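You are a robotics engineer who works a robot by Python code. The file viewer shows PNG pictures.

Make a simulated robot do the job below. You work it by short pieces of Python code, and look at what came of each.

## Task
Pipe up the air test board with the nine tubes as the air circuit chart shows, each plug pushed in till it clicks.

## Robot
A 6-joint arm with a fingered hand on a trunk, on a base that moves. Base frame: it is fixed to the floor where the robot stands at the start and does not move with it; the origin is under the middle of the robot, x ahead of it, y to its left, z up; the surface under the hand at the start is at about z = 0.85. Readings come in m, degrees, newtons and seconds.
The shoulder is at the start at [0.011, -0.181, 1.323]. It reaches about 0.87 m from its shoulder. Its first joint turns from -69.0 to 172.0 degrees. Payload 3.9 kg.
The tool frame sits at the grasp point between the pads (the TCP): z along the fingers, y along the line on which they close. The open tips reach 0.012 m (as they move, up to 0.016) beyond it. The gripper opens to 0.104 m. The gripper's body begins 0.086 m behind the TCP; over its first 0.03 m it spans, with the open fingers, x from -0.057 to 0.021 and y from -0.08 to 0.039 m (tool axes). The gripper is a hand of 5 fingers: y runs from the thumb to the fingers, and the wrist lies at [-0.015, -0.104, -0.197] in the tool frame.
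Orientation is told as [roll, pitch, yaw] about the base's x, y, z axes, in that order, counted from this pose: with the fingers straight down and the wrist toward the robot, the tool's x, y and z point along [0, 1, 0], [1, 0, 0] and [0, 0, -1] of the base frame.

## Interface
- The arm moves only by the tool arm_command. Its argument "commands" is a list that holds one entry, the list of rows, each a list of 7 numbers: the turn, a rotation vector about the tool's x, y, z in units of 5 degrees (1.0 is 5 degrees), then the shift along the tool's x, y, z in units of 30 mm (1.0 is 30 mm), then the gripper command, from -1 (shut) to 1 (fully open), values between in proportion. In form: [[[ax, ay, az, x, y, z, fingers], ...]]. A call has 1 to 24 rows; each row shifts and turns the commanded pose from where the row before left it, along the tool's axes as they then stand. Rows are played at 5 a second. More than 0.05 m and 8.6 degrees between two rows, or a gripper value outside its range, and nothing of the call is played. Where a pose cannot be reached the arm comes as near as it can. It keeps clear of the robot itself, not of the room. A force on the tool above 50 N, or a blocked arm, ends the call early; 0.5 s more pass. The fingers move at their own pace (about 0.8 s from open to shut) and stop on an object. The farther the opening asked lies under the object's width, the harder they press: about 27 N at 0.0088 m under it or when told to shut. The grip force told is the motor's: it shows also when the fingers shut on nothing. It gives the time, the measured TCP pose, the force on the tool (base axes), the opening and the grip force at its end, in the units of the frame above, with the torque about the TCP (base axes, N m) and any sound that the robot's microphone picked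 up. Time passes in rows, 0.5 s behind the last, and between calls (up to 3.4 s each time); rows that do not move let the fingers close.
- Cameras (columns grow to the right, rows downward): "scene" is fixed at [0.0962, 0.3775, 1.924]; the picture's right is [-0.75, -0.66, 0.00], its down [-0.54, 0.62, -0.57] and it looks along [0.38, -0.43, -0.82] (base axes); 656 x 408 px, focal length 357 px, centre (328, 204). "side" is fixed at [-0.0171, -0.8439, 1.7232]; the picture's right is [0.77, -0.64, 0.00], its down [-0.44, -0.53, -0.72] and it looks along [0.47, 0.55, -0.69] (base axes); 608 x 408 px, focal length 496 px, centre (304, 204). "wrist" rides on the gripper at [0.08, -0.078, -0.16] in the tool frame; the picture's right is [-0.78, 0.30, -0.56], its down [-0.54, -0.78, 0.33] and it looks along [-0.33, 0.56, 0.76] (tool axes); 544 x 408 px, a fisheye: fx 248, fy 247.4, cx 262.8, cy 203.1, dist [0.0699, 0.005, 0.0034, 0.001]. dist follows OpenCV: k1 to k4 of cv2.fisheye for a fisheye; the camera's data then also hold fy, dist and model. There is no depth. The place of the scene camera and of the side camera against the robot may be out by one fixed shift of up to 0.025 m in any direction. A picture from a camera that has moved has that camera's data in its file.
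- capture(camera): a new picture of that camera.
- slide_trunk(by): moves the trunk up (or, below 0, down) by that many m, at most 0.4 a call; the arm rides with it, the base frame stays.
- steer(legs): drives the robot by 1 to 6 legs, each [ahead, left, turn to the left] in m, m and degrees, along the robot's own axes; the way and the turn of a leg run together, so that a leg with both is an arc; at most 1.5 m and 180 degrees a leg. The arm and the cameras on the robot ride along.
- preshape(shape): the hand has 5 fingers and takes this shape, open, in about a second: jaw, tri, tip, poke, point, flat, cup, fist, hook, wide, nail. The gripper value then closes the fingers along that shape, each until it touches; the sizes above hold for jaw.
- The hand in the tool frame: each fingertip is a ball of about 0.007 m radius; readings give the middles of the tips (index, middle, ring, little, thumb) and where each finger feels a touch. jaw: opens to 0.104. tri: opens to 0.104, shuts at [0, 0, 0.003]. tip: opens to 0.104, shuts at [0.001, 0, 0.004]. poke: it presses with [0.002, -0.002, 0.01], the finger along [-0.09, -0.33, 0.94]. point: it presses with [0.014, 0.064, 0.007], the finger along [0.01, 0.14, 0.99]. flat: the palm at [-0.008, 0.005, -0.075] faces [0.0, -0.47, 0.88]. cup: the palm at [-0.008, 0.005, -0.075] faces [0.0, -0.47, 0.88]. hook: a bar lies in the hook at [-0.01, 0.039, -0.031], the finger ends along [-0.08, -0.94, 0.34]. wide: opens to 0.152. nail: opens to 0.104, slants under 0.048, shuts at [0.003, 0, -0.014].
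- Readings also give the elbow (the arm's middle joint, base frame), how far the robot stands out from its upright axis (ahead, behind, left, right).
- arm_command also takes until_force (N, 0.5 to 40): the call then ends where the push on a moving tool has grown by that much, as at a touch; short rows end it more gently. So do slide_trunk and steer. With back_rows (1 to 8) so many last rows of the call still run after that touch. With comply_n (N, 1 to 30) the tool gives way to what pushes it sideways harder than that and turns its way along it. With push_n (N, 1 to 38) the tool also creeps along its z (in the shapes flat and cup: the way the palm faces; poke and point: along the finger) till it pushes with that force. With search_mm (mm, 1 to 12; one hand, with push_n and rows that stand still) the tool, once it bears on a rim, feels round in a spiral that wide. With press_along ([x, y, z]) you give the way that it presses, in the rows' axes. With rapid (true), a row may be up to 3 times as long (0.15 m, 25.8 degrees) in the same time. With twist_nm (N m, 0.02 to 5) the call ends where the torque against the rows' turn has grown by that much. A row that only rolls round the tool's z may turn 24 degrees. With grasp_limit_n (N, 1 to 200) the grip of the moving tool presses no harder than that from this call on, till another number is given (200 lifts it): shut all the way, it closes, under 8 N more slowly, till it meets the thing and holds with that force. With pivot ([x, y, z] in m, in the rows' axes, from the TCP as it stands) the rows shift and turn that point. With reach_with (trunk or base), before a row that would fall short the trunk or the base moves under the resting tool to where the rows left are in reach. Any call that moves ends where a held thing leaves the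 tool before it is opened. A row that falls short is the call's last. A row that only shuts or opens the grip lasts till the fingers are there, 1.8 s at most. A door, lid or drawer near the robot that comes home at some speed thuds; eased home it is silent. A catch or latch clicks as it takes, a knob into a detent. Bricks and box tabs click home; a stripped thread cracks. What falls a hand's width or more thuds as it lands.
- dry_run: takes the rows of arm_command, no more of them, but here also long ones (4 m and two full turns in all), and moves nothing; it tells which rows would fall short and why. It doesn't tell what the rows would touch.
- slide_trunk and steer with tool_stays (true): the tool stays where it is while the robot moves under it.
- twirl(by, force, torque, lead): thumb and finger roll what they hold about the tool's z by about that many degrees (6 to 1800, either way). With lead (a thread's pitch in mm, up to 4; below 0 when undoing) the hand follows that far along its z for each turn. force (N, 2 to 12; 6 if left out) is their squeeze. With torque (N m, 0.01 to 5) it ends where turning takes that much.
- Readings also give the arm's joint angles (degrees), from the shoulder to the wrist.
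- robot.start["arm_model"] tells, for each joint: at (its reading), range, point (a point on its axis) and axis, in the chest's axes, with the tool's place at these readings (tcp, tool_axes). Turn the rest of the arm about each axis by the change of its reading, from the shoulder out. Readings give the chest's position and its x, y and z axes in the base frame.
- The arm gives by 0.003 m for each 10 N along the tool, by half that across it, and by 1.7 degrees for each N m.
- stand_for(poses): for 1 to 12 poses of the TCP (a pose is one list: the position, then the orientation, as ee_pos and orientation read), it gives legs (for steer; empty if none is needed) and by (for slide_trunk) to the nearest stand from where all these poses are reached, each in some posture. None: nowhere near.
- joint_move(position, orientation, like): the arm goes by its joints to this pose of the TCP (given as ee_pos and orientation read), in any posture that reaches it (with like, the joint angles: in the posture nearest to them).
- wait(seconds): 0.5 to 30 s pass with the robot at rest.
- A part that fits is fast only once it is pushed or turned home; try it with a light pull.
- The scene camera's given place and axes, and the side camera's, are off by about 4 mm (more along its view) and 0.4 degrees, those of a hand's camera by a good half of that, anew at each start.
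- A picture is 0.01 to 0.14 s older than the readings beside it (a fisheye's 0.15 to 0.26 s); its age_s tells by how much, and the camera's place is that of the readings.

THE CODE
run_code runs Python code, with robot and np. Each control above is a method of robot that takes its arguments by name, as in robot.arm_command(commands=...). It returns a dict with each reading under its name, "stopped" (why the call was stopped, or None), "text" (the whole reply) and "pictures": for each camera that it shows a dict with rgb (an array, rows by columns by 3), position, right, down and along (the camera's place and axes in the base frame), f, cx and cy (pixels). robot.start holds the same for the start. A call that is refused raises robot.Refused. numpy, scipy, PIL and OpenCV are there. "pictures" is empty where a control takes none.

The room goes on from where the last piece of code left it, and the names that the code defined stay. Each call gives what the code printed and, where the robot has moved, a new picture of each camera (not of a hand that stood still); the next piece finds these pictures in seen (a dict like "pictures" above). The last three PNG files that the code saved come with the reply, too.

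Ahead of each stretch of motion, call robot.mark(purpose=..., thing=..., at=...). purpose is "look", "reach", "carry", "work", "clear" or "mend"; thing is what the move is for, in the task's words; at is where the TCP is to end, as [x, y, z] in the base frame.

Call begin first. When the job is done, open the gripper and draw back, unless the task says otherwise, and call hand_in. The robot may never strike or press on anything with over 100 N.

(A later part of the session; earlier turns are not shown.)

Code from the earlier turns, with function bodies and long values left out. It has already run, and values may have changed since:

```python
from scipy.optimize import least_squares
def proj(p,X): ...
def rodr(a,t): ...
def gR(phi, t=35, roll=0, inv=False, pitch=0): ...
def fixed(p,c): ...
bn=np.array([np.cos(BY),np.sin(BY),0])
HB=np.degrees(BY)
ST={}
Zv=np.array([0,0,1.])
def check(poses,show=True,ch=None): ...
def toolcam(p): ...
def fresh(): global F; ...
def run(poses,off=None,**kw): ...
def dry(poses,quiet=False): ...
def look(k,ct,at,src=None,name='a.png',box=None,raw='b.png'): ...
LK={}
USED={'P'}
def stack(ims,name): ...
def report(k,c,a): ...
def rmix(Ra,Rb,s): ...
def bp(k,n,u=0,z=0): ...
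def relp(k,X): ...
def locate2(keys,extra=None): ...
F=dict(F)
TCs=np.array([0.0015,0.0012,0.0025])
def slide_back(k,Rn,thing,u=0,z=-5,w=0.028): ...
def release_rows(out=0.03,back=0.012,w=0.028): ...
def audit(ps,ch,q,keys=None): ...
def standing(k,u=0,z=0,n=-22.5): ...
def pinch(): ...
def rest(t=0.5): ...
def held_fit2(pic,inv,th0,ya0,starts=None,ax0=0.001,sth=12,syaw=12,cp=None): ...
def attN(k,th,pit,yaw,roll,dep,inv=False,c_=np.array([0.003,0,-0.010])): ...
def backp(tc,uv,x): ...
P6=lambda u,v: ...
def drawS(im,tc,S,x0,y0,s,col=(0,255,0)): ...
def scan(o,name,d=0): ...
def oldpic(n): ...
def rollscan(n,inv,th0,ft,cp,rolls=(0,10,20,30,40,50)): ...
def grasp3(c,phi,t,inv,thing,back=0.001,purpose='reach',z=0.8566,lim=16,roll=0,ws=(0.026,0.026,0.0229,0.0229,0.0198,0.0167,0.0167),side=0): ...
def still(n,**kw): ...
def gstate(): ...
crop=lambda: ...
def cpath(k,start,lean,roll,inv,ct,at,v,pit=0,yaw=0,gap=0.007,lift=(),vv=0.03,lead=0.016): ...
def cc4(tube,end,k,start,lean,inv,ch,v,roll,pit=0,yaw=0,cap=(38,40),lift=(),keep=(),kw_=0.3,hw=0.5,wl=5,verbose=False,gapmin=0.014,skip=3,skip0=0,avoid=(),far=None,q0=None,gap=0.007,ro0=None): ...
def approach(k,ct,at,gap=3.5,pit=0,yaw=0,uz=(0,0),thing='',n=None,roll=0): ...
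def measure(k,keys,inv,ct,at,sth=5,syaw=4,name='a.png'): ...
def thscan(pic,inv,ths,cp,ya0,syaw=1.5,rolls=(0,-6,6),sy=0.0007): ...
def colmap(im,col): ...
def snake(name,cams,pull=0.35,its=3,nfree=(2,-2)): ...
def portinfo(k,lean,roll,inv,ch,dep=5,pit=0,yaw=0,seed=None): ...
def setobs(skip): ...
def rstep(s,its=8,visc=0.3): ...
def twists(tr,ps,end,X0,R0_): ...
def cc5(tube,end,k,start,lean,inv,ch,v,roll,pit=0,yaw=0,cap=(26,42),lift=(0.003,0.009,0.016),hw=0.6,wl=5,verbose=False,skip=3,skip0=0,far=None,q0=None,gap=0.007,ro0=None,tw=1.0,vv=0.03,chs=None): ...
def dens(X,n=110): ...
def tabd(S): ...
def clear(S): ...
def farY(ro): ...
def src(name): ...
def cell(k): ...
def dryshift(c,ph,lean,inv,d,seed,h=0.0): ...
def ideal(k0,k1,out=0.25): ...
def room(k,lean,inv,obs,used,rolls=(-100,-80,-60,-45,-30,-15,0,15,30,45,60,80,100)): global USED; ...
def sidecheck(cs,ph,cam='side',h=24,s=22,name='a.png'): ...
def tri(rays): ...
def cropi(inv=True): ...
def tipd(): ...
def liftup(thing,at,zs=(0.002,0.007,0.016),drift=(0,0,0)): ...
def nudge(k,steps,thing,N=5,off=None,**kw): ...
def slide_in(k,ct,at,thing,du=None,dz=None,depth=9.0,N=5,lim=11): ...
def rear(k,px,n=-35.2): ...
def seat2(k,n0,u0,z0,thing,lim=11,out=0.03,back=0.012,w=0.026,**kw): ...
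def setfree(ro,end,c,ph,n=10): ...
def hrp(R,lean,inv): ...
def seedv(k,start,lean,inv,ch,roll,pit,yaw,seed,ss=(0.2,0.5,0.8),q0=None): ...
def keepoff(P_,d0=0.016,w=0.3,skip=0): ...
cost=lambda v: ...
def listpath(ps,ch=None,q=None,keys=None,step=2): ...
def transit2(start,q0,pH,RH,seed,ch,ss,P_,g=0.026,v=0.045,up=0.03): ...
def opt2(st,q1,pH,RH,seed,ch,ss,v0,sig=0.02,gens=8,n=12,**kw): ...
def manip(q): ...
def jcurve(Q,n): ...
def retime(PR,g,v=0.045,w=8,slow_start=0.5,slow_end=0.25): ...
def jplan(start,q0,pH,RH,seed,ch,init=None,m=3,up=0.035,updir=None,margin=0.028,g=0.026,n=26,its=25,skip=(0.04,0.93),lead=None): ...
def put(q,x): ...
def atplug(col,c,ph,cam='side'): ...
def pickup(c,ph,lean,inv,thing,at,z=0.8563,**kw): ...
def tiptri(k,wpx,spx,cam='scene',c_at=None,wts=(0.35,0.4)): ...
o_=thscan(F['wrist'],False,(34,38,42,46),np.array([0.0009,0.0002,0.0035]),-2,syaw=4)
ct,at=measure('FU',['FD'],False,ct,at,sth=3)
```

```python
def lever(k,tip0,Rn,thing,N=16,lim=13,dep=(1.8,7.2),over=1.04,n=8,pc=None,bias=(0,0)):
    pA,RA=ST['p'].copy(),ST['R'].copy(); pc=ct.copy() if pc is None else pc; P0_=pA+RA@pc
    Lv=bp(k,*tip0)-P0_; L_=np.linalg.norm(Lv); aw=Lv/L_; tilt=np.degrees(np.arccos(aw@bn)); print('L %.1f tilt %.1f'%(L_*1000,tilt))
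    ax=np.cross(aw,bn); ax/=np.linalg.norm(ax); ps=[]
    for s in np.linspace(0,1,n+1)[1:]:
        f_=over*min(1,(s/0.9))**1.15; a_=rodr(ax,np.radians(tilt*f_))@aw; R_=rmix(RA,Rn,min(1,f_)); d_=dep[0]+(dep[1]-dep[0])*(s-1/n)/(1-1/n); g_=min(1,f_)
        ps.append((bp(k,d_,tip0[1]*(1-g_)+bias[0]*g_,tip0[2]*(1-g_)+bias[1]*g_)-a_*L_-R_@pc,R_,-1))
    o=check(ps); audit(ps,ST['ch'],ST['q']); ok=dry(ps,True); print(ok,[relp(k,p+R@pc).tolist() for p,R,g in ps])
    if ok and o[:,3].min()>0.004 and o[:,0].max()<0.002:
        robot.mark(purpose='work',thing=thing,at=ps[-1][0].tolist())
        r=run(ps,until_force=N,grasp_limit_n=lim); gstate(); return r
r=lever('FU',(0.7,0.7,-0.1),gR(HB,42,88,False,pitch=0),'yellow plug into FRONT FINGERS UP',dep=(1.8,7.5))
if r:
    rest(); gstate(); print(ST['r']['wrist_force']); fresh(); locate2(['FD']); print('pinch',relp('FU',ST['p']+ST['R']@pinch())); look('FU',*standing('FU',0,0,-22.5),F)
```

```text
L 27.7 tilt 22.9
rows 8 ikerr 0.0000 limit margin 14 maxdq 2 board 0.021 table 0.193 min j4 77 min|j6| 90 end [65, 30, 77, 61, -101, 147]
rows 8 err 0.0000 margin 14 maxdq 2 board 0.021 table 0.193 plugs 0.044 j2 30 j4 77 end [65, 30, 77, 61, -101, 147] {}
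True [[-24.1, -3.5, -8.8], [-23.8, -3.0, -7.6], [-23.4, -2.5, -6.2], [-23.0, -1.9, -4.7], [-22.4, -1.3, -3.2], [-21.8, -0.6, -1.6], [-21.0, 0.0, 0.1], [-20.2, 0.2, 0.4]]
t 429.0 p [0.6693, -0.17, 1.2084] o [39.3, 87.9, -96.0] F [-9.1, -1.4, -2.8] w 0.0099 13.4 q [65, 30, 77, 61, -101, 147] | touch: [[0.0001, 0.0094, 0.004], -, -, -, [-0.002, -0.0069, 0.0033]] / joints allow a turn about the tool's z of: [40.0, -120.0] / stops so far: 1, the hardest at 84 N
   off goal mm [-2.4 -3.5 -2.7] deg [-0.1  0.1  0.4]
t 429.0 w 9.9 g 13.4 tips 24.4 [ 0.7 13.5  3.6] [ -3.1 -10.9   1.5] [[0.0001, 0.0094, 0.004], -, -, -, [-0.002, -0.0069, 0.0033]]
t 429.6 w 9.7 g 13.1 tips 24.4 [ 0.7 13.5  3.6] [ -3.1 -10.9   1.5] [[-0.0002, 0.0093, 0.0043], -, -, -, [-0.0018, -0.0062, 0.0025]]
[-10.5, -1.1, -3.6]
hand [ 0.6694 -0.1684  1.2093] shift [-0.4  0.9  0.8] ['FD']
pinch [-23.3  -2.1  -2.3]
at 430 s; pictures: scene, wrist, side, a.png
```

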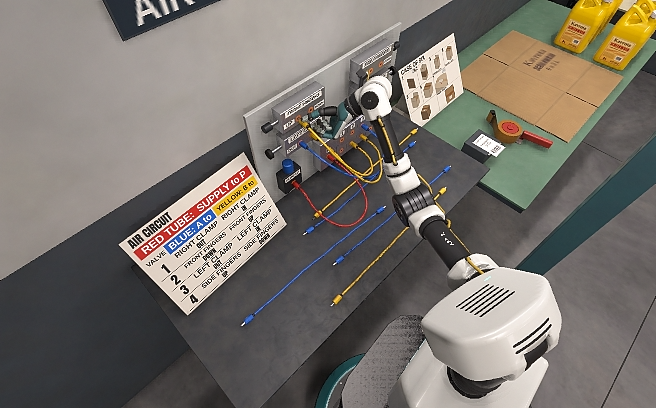

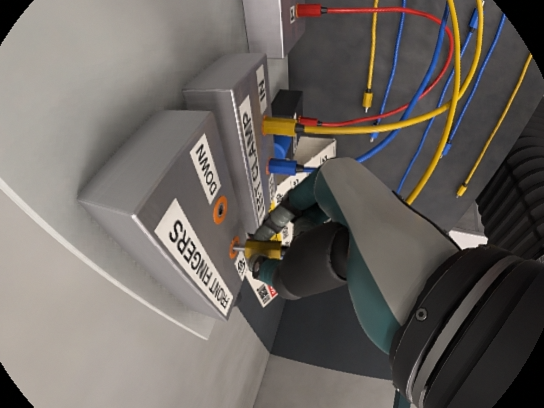

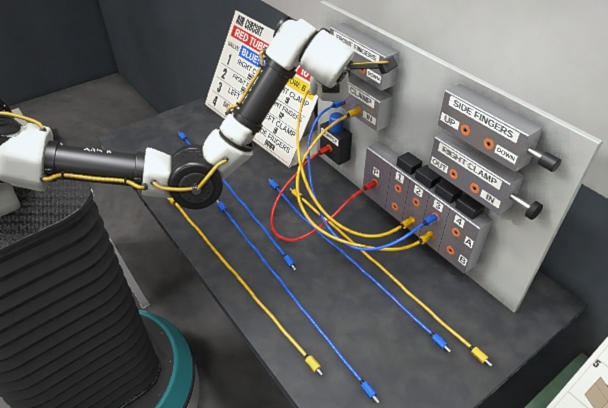

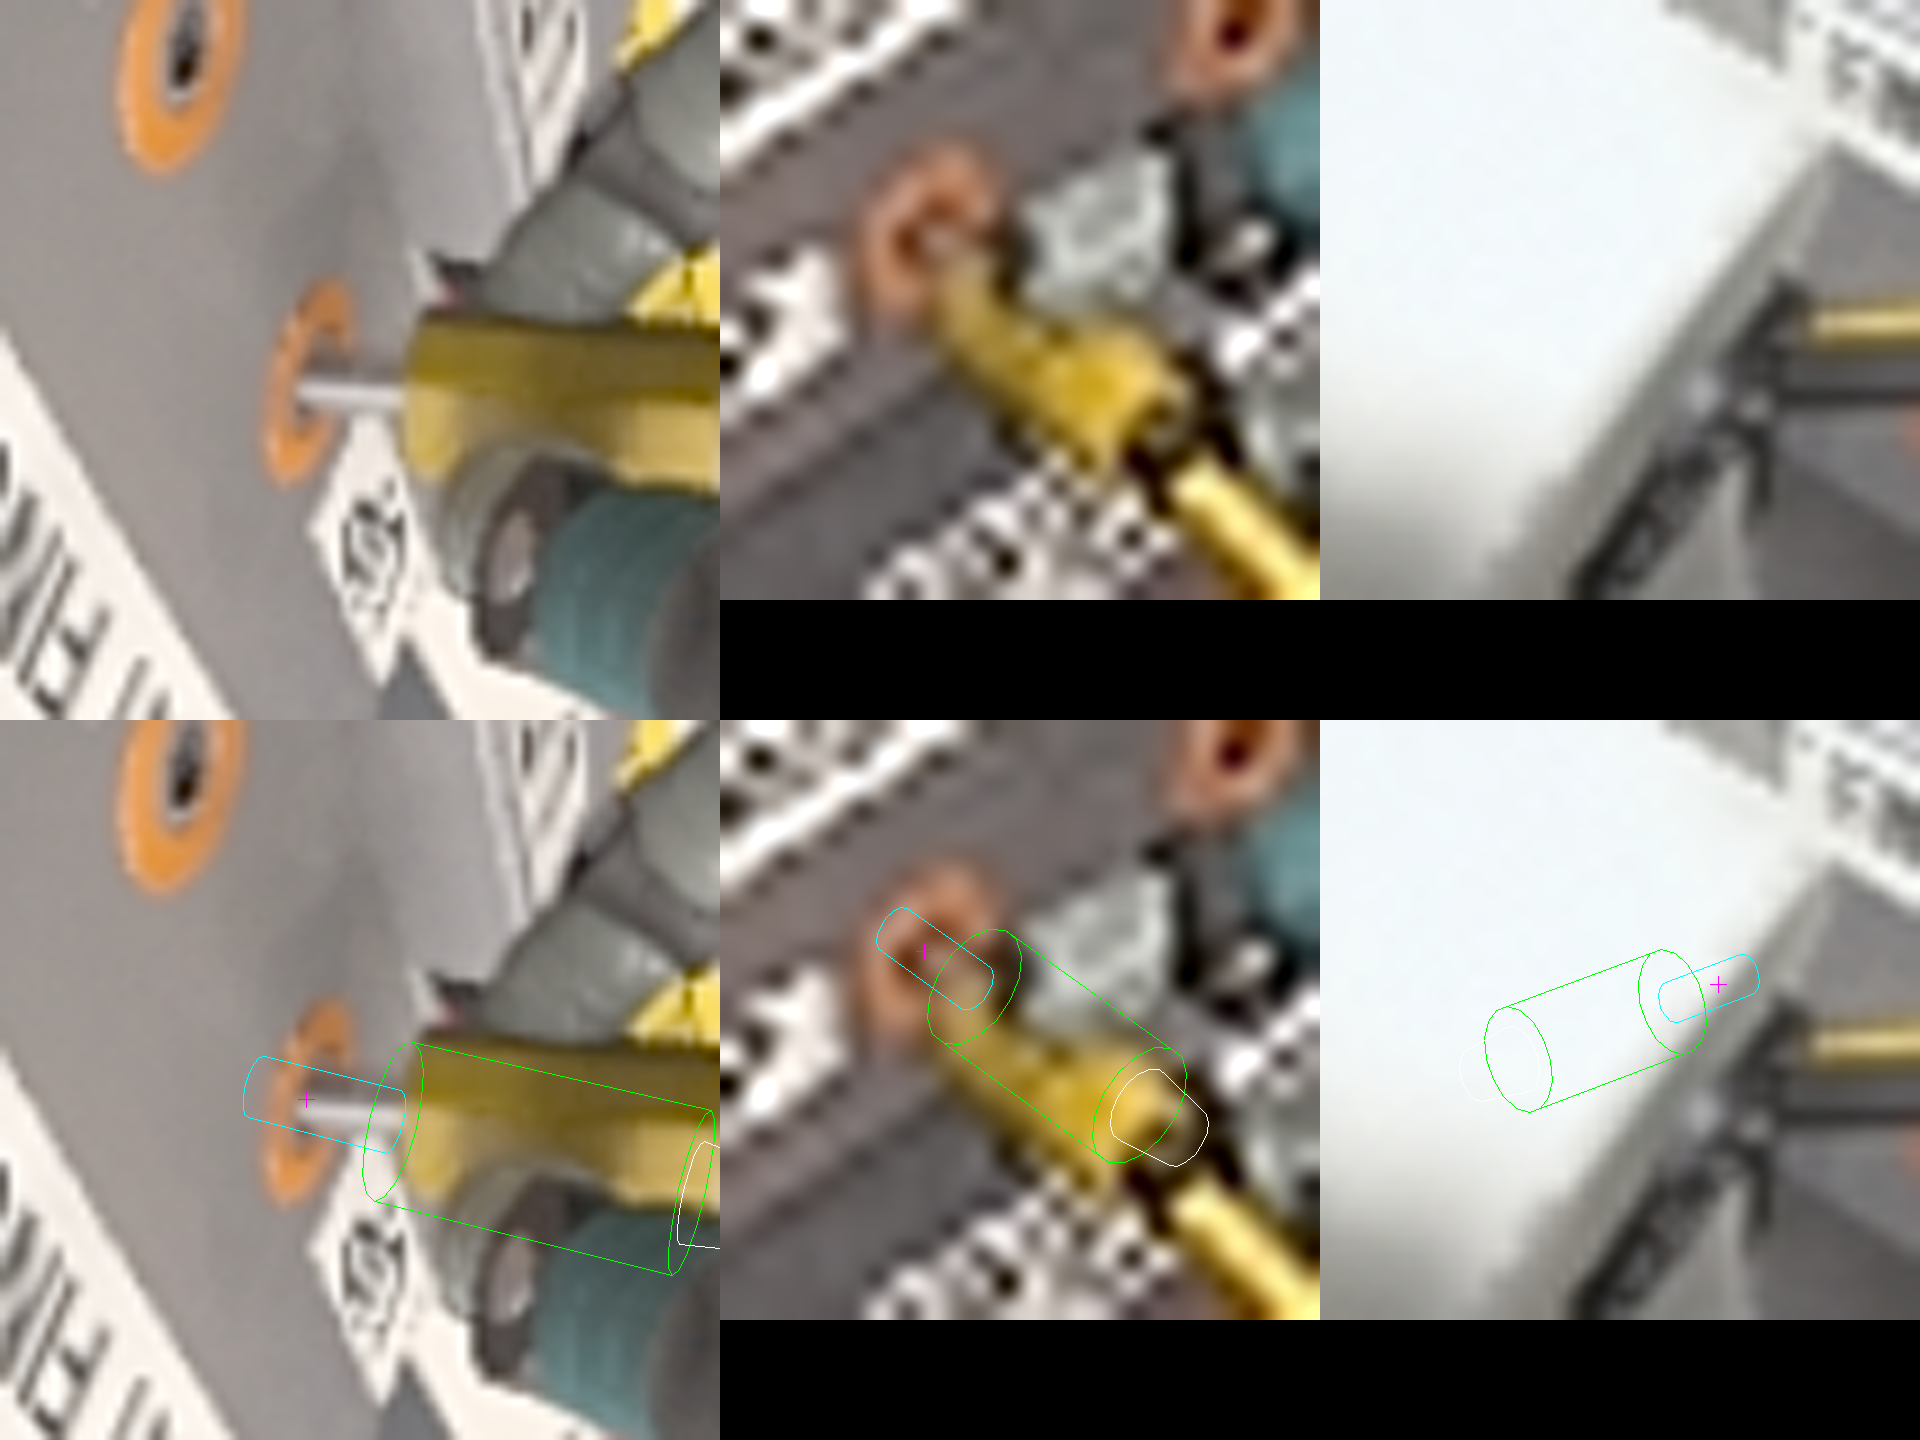

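```python
(c_,a_),im=held_fit2(F['wrist'],False,48,-10,cp=pinch()-ST['R'].T@bn*0.002,ax0=0,sth=6,syaw=6); stack([im],'b.png'); report('FU',c_,a_); print(relp('FU',ST['p']+ST['R']@c_)); look('FU',c_,a_,F)
```

```text
held [-2.7  2.3  1.6 46.5 -7.8 -3. ] cost 0.556 [(1.0, 46.3, -7.9), (1.0, 49.5, -6.3), (1.01, 43.8, -9.3), (1.26, 55.9, -9.2)]
tip (n,u,z) mm [2.1 0.6 0.2] pitch 7.4 yaw 5.2
[-25.   -1.8  -3.3]
at 430 s; pictures: b.png, a.png
```

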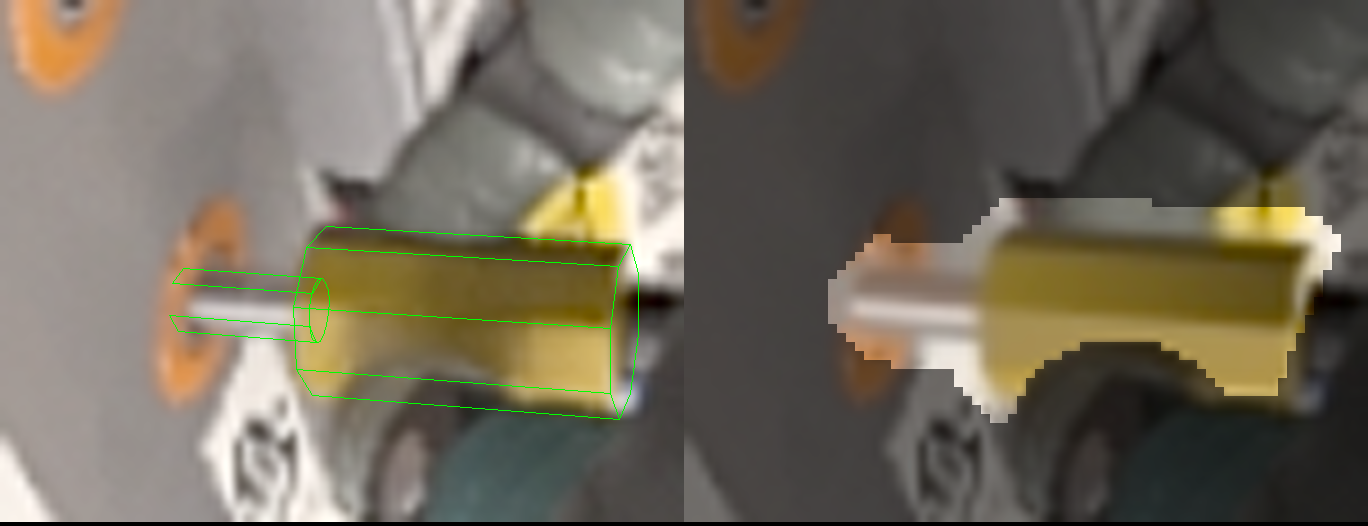

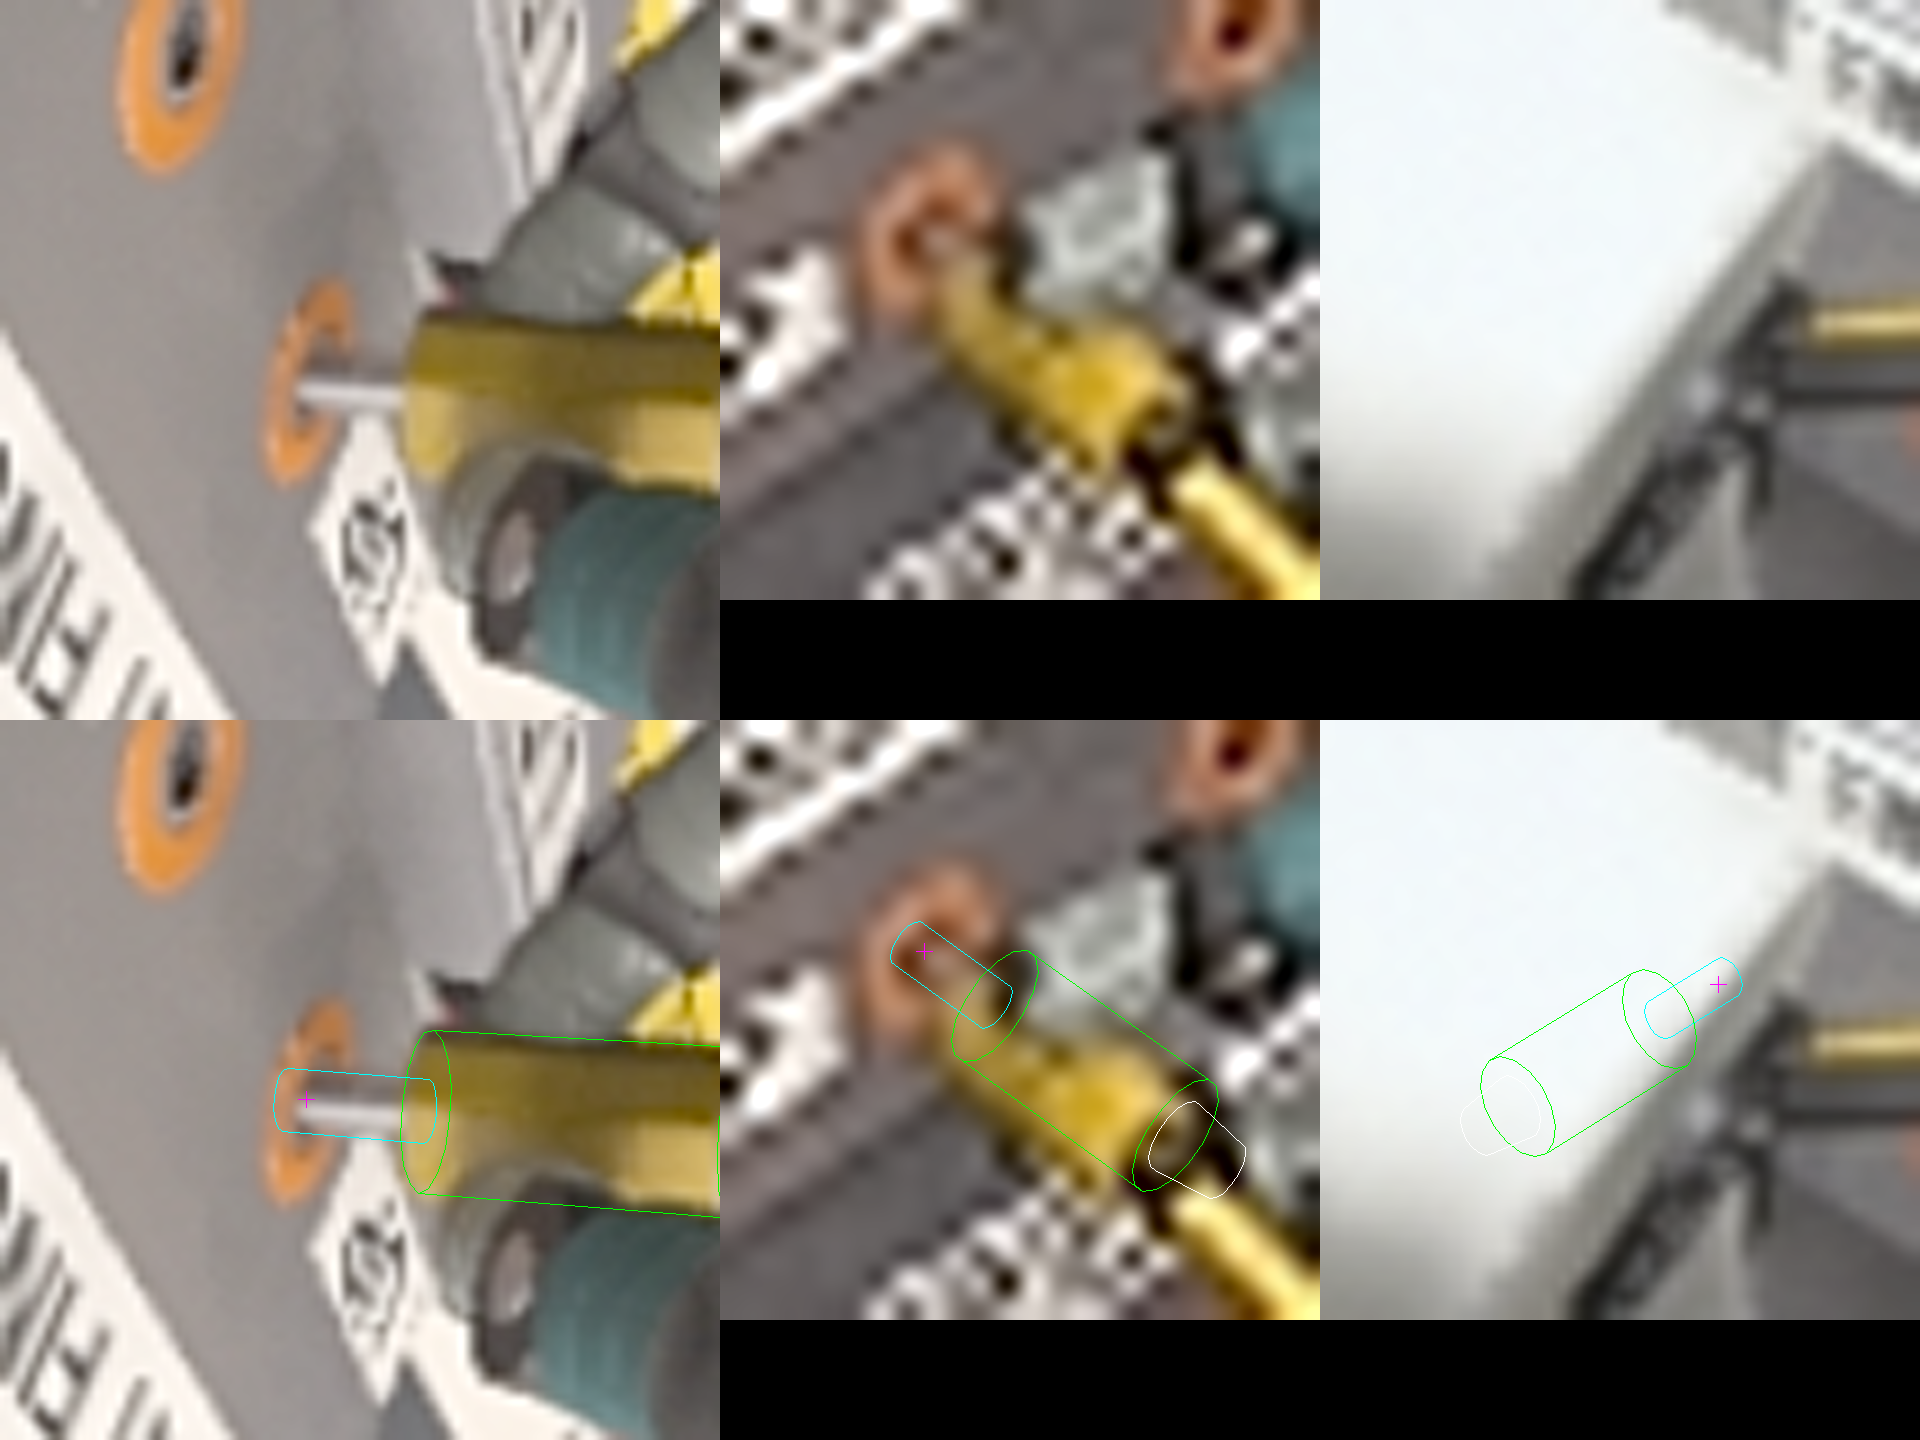

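```python
r=nudge('FU',[(-0.3,0.1,1.2),(-0.3,0.2,2.4),(0,0.2,3.3),(0.6,0.2,3.7)],'yellow plug into FRONT FINGERS UP',N=14,grasp_limit_n=11); gstate()
rest(); gstate(); print(ST['r']['wrist_force']); fresh(); locate2(['FD'])
(c_,a_),im=held_fit2(F['wrist'],False,44,-2,cp=pinch()-ST['R'].T@bn*0.002,ax0=0,sth=6,syaw=6); stack([im],'b.png'); report('FU',c_,a_); print(relp('FU',ST['p']+ST['R']@c_)); look('FU',c_,a_,F)
```

```text
t 430.7 p [0.6707, -0.1688, 1.2128] o [36.7, 87.9, -98.6] F [-4.9, -1.1, -4.2] w 0.0097 10.9 q [66, 30, 77, 61, -102, 147] | touch: [[0.0001, 0.0087, 0.0038], -, -, -, [-0.001, -0.005, 0.0036]] / joints allow a turn about the tool's z of: [40.0, -120.0] / stops so far: 1, the hardest at 84 N
   off goal mm [ 0.7 -0.6 -0.2] deg [ 0.1 -0.  -0. ]
moved [ 1.3 -0.3  3.5]
t 430.7 w 9.7 g 10.9 tips 24.0 [ 0.7 13.5  3.6] [ -0.7 -10.5   1.8] [[0.0001, 0.0087, 0.0038], -, -, -, [-0.001, -0.005, 0.0036]]
t 431.3 w 9.7 g 10.9 tips 24.0 [ 0.7 13.5  3.6] [ -0.7 -10.5   1.8] [[0.0002, 0.0093, 0.0043], -, -, -, [-0.0008, -0.0045, 0.0034]]
[-4.8, -0.9, -3.4]
hand [ 0.6711 -0.168   1.2131] shift [-0.4  0.6  0.4] ['FD']
held [-1.2  2.1  1.6 44.5 -0.9  1.1] cost 0.469 [(1.0, 44.3, -1.0), (1.0, 44.6, -0.8), (1.0, 44.8, -0.7), (1.0, 44.2, -1.0)]
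tip (n,u,z) mm [ 5.2 -1.1  1. ] pitch 0.5 yaw 2.7
[-22.3  -2.4   0.8]
at 432 s; pictures: scene, wrist, side, b.png, a.png
```

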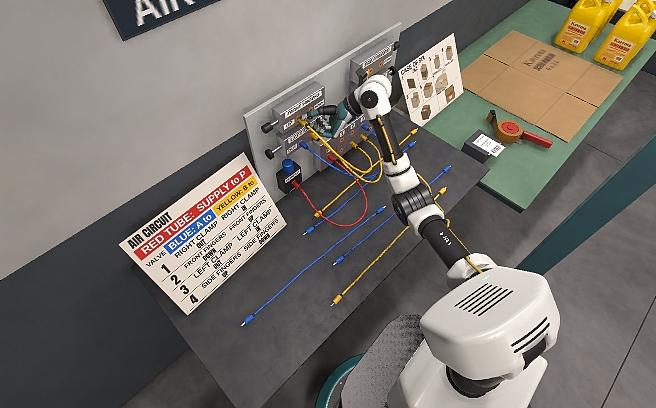

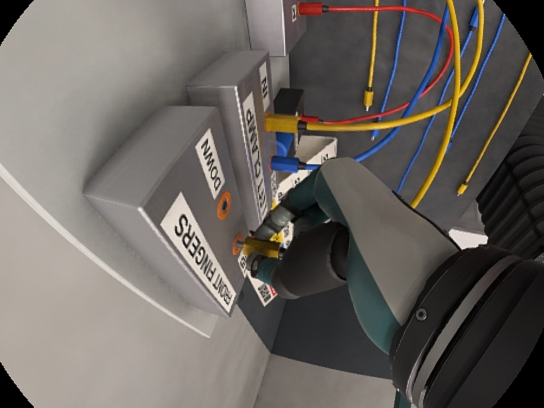

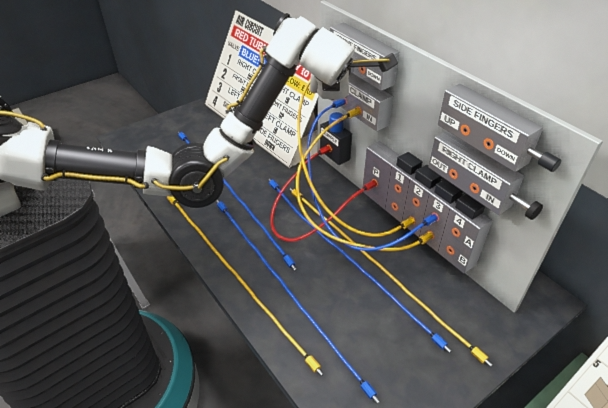

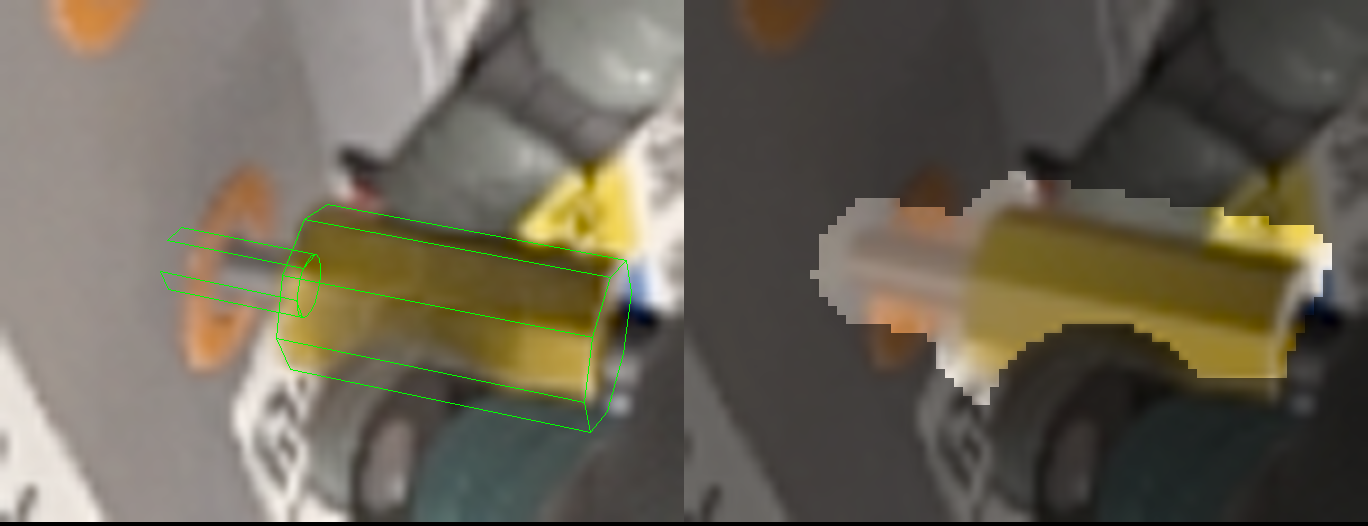

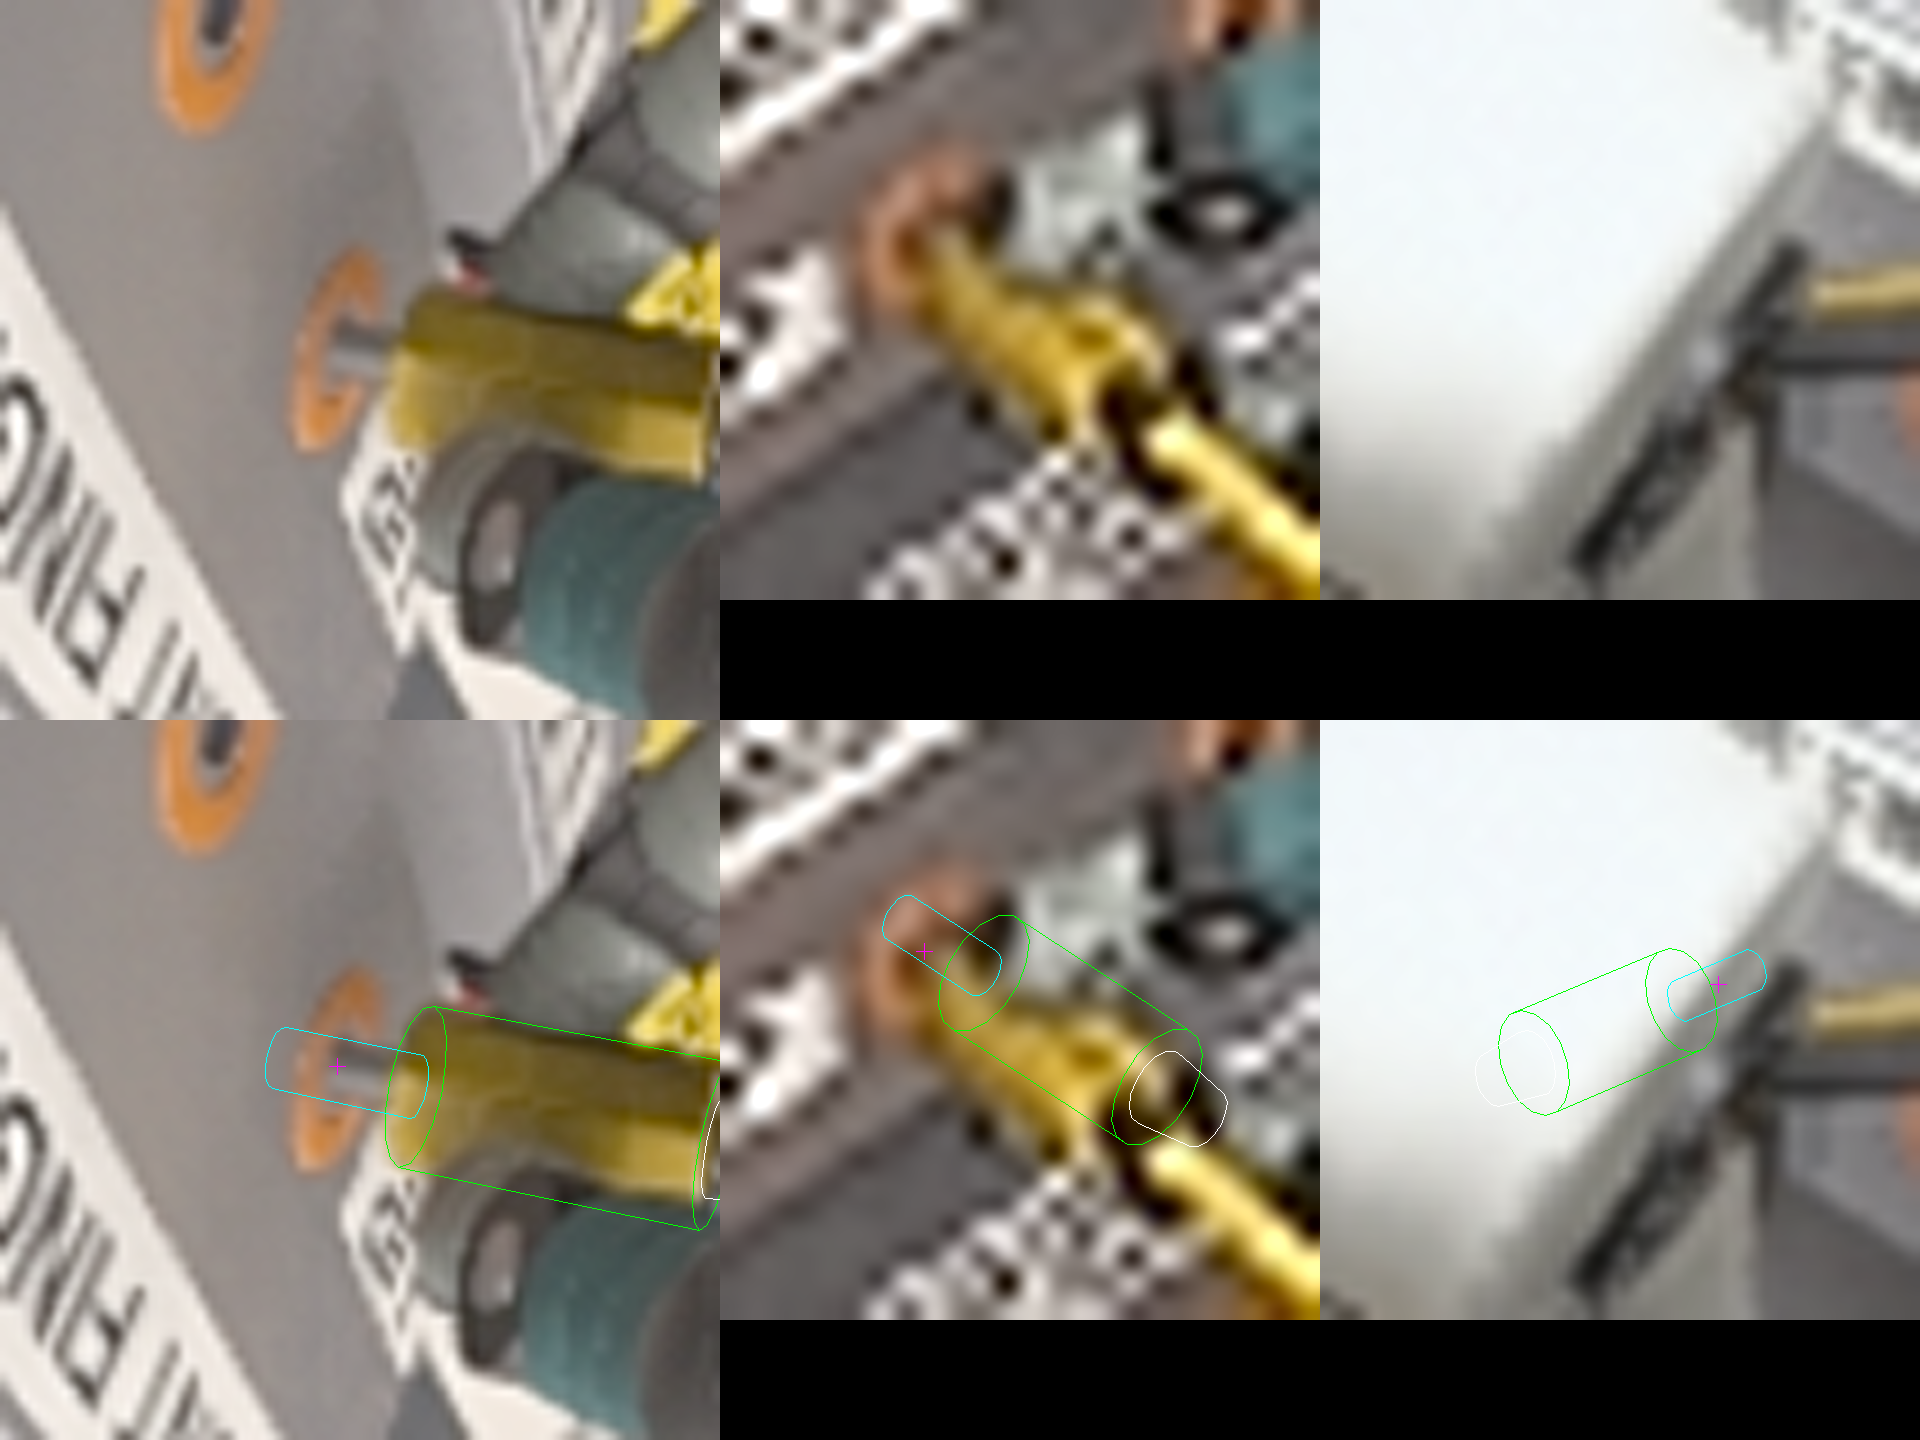

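```python
r=slide_back('FU',gR(HB,40,88),'yellow plug in FRONT FINGERS UP: fingers behind its shoulder',u=0.5,z=-5,w=0.026)
rest(); fresh(); locate2(['FD']); print('pinch',relp('FU',ST['p']+ST['R']@TCs),ST['r']['wrist_force'])
look('FU',*standing('FU',0,-2.5,-22),F,box=(190,195,280,285) if False else (180,200,260,280))
```

```text
rows 5 ikerr 0.0000 limit margin 13 maxdq 4 board 0.020 table 0.207 min j4 76 min|j6| 101 end [60, 34, 85, 67, -102, 150]
t 435.1 p [0.645, -0.1622, 1.2054] o [47.0, 88.1, -86.9] F [-0.6, -1.4, 0.0] w 0.0271 0.1 q [60, 33, 86, 67, -102, 151] | joints allow a turn about the tool's z of: [40.0, -120.0] / stops so far: 1, the hardest at 84 N
   off goal mm [-0.   0.3 -1. ] deg [ 0.1 -0.2 -0.2]
hand [ 0.6461 -0.1607  1.2065] shift [0.3 0.1 0.5] ['FD']
pinch [-45.1   2.3  -4.9] [0.3, 0.3, 0.5]
at 436 s; pictures: scene, wrist, side, a.png
```

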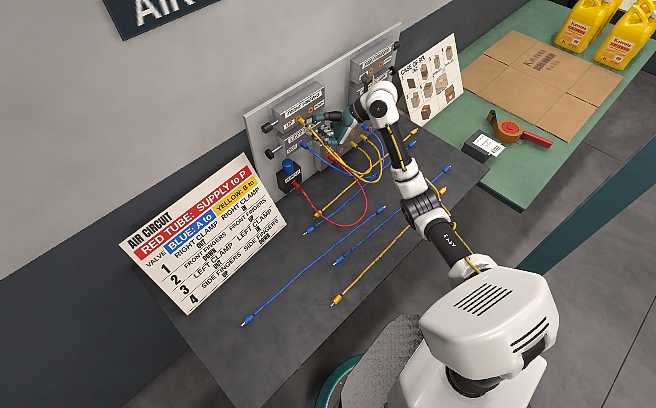

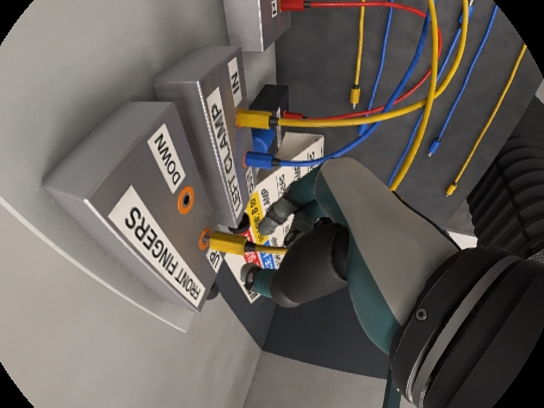

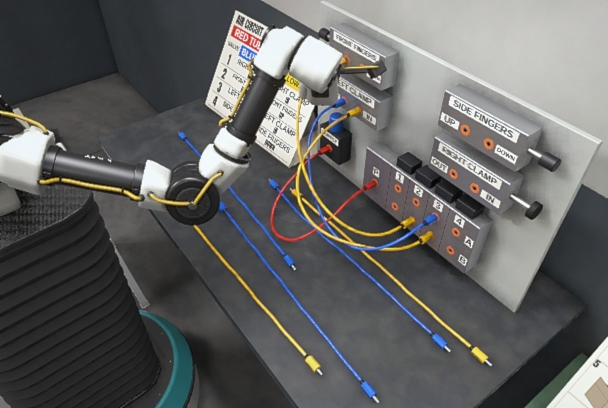

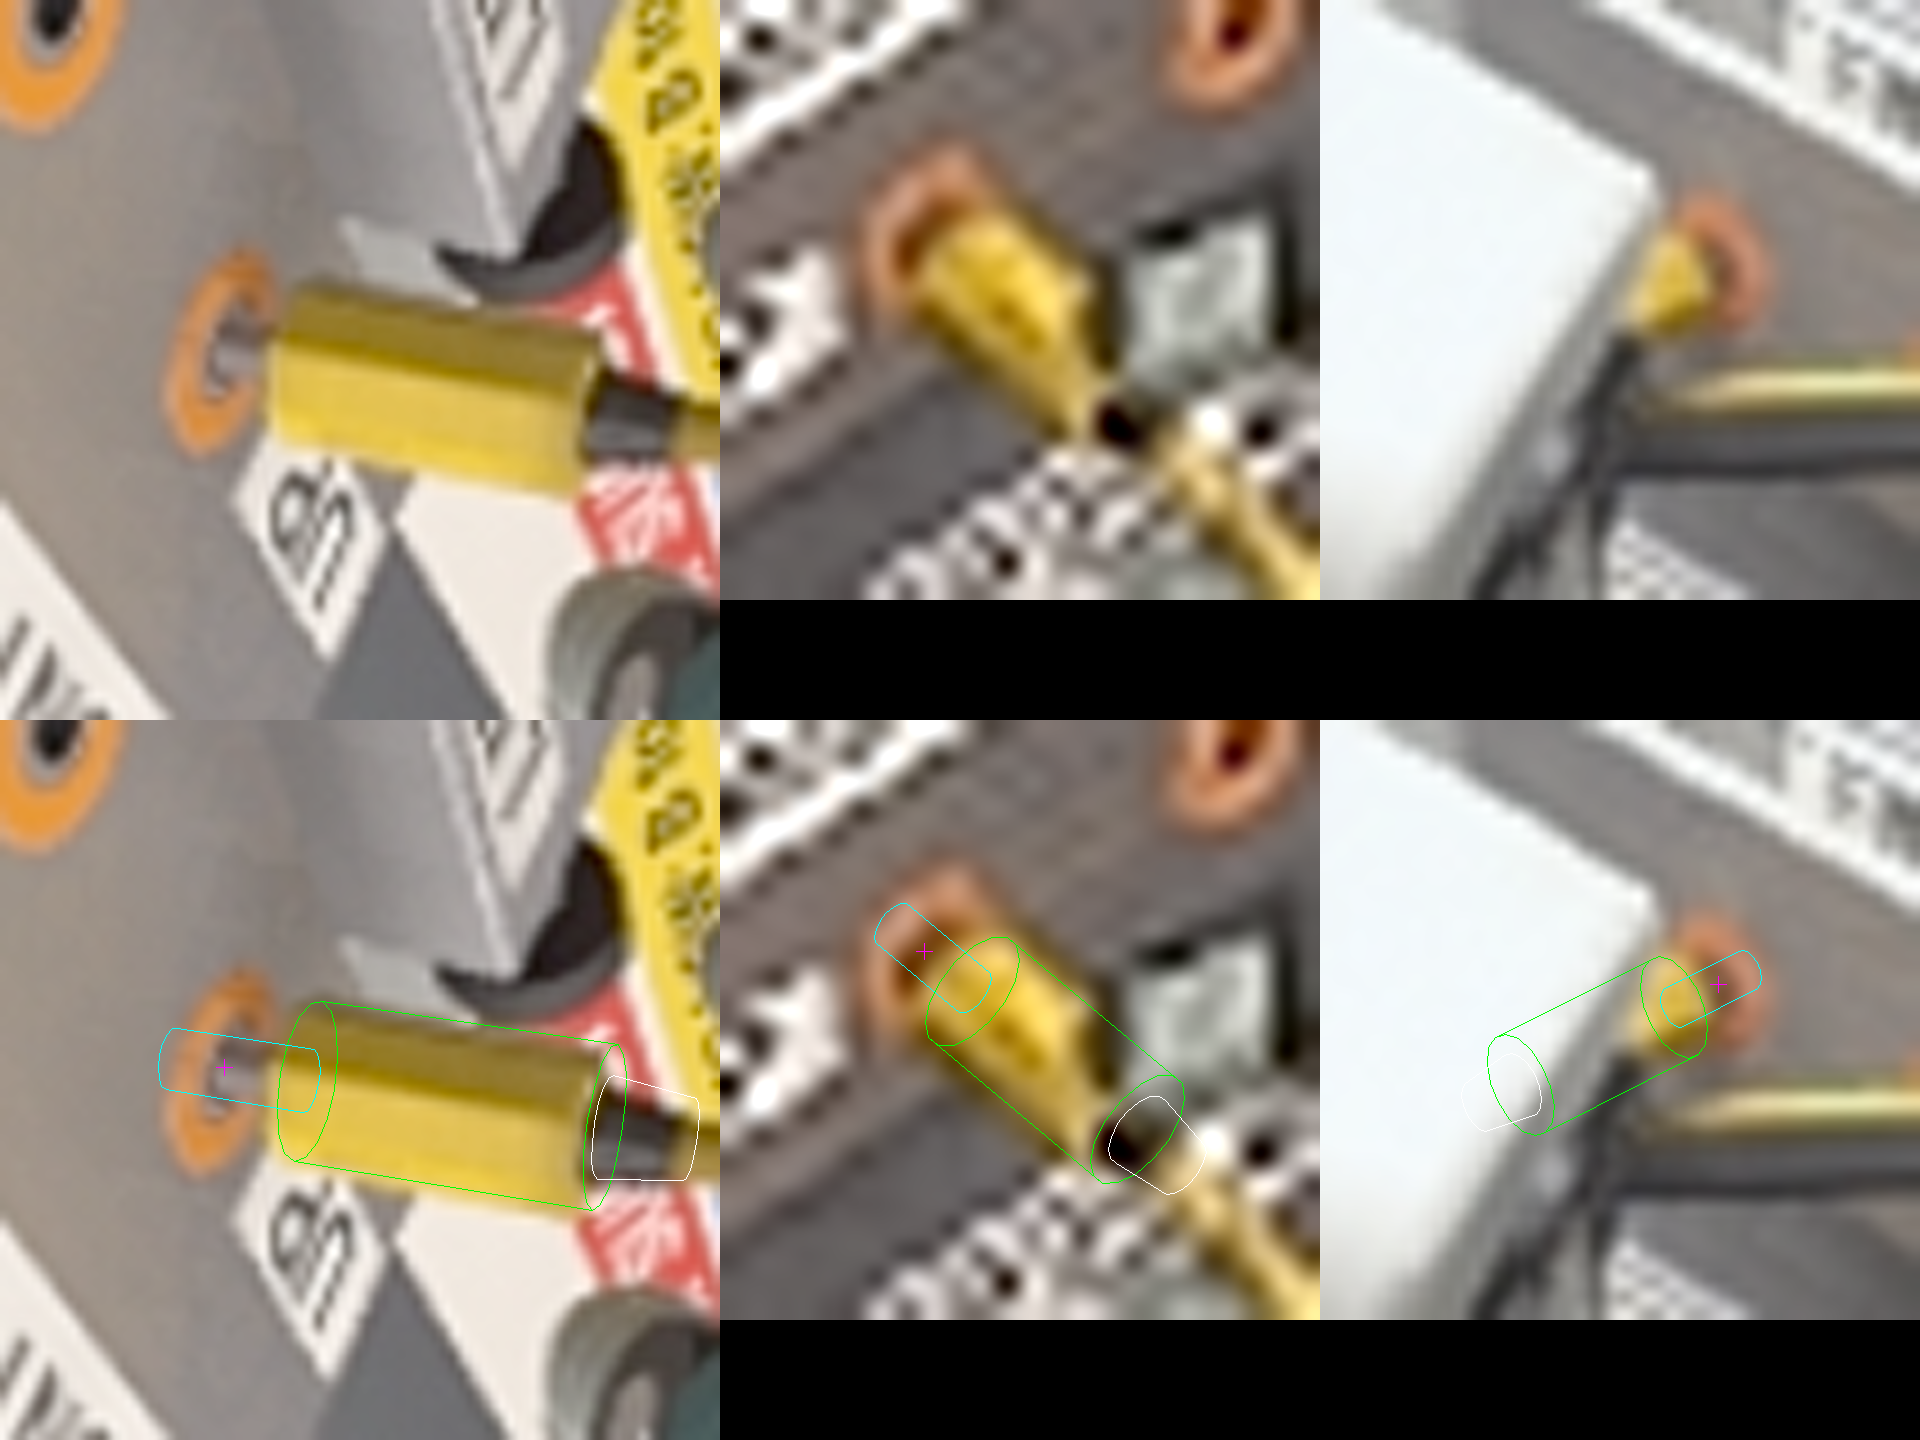

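```python
b_=tiptri('FU',(630,420),(1116,417))
u0,z0=np.clip(b_[1]*0.9,-2,2),np.clip(b_[2]*0.9,-5,0); print(u0,z0)
pE=bp('FU',-37)-ST['R']@TCs; keep=ST['p'].copy(); ST['p']=pE; rl,_=release_rows(0.03,0.012,w=0.026); ST['p']=keep; audit(rl,ST['ch'],ST['q'])
ok=seat2('FU',-34.8,u0,z0,'yellow plug in FRONT FINGERS UP'); print(ok,USED)
if ok:
    rest(); fresh(); locate2(['FD']); look('FU',*standing('FU',0,0,-14.2),F,box=(180,215,260,295))
```

```text
tip [-37.4   2.9  -4.8] res [-0.5  0.2  1.3  1.6]
2.0 -4.283708638076051
rows 4 err 0.0000 margin 13 maxdq 2 board 0.039 table 0.215 plugs 0.063 j2 32 j4 81 end [62, 37, 81, 70, -102, 148] {}
rows 3 ikerr 0.0000 limit margin 14 maxdq 1 board 0.045 table 0.207 min j4 84 min|j6| 101 end [60, 33, 84, 67, -101, 150]
t 437.5 p [0.6482, -0.162, 1.206] o [48.3, 88.0, -85.4] F [-1.0, -0.2, 1.9] w 0.0041 0.1 q [60, 33, 85, 66, -102, 150] | touch: [-, -, -, -, [0.0019, -0.0051, 0.0033]] / joints allow a turn about the tool's z of: [40.0, -120.0] / stops so far: 1, the hardest at 84 N
   off goal mm [ 0.1 -2.3 -0.1] deg [-0.2 -0.1  0.2]
tips [0.0012, 0.0103, 0.0035] [0.0007, -0.0109, 0.0037] pinch [-42.8   4.7  -3.9] touch [-, -, -, -, [0.0019, -0.0051, 0.0033]]
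rows 8 ikerr 0.0000 limit margin 13 maxdq 1 board 0.029 table 0.210 min j4 78 min|j6| 101 end [64, 31, 78, 63, -102, 147]
t 439.5 p [0.6564, -0.1644, 1.2093] o [35.1, 88.0, -98.2] F [-15.8, 4.2, -4.2] w 0.0 10.6 q [64, 31, 79, 64, -102, 148] | touch: [[0.0046, 0.0033, 0.0054], -, -, -, [0.0005, -0.0041, 0.0017]] / joints allow a turn about the tool's z of: [50.0, -120.0] / heard: snap / stops so far: 1, the hardest at 84 N
   off goal mm [-7.6 -1.2 -1.2] deg [-0.2  0.4  0.6]
[0.0005, 0.006, 0.0052] [-0.0014, -0.0092, 0.003] pinch [-35.    1.9   0.6]
t 440.5 p [0.6527, -0.1604, 1.2088] o [42.6, 88.2, -91.2] F [2.9, 3.5, -2.3] w 0.0 11.0 q [62, 32, 84, 66, -102, 150] | touch: [[0.0074, 0.0019, 0.0046], -, -, -, [0.0042, -0.0045, 0.0005]] / joints allow a turn about the tool's z of: [40.0, -120.0] / stops so far: 1, the hardest at 84 N
   off goal mm [8.9 2.2 0.8] deg [ 0.2 -0.3 -0.5]
pull N 2.7 [-36.5   3.2   0.2]
t 441.9 p [0.6383, -0.1913, 1.2086] o [47.1, 88.2, -87.0] F [-0.1, -0.9, -0.2] w 0.029 0.0 q [61, 37, 83, 70, -102, 149] | joints allow a turn about the tool's z of: [50.0, -120.0] / stops so far: 1, the hardest at 84 N
   off goal mm [-0.5 -1.7 -1.1] deg [ 0.  -0.1 -0.3]
True {'FU', 'P', 'B3', 'LI', 'B2', 'A3', 'LO', 'S'}
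hand [ 0.6388 -0.1902  1.2099] shift [-0.1  0.4  0.5] ['FD']
at 442 s; pictures: scene, wrist, side, a.png
```

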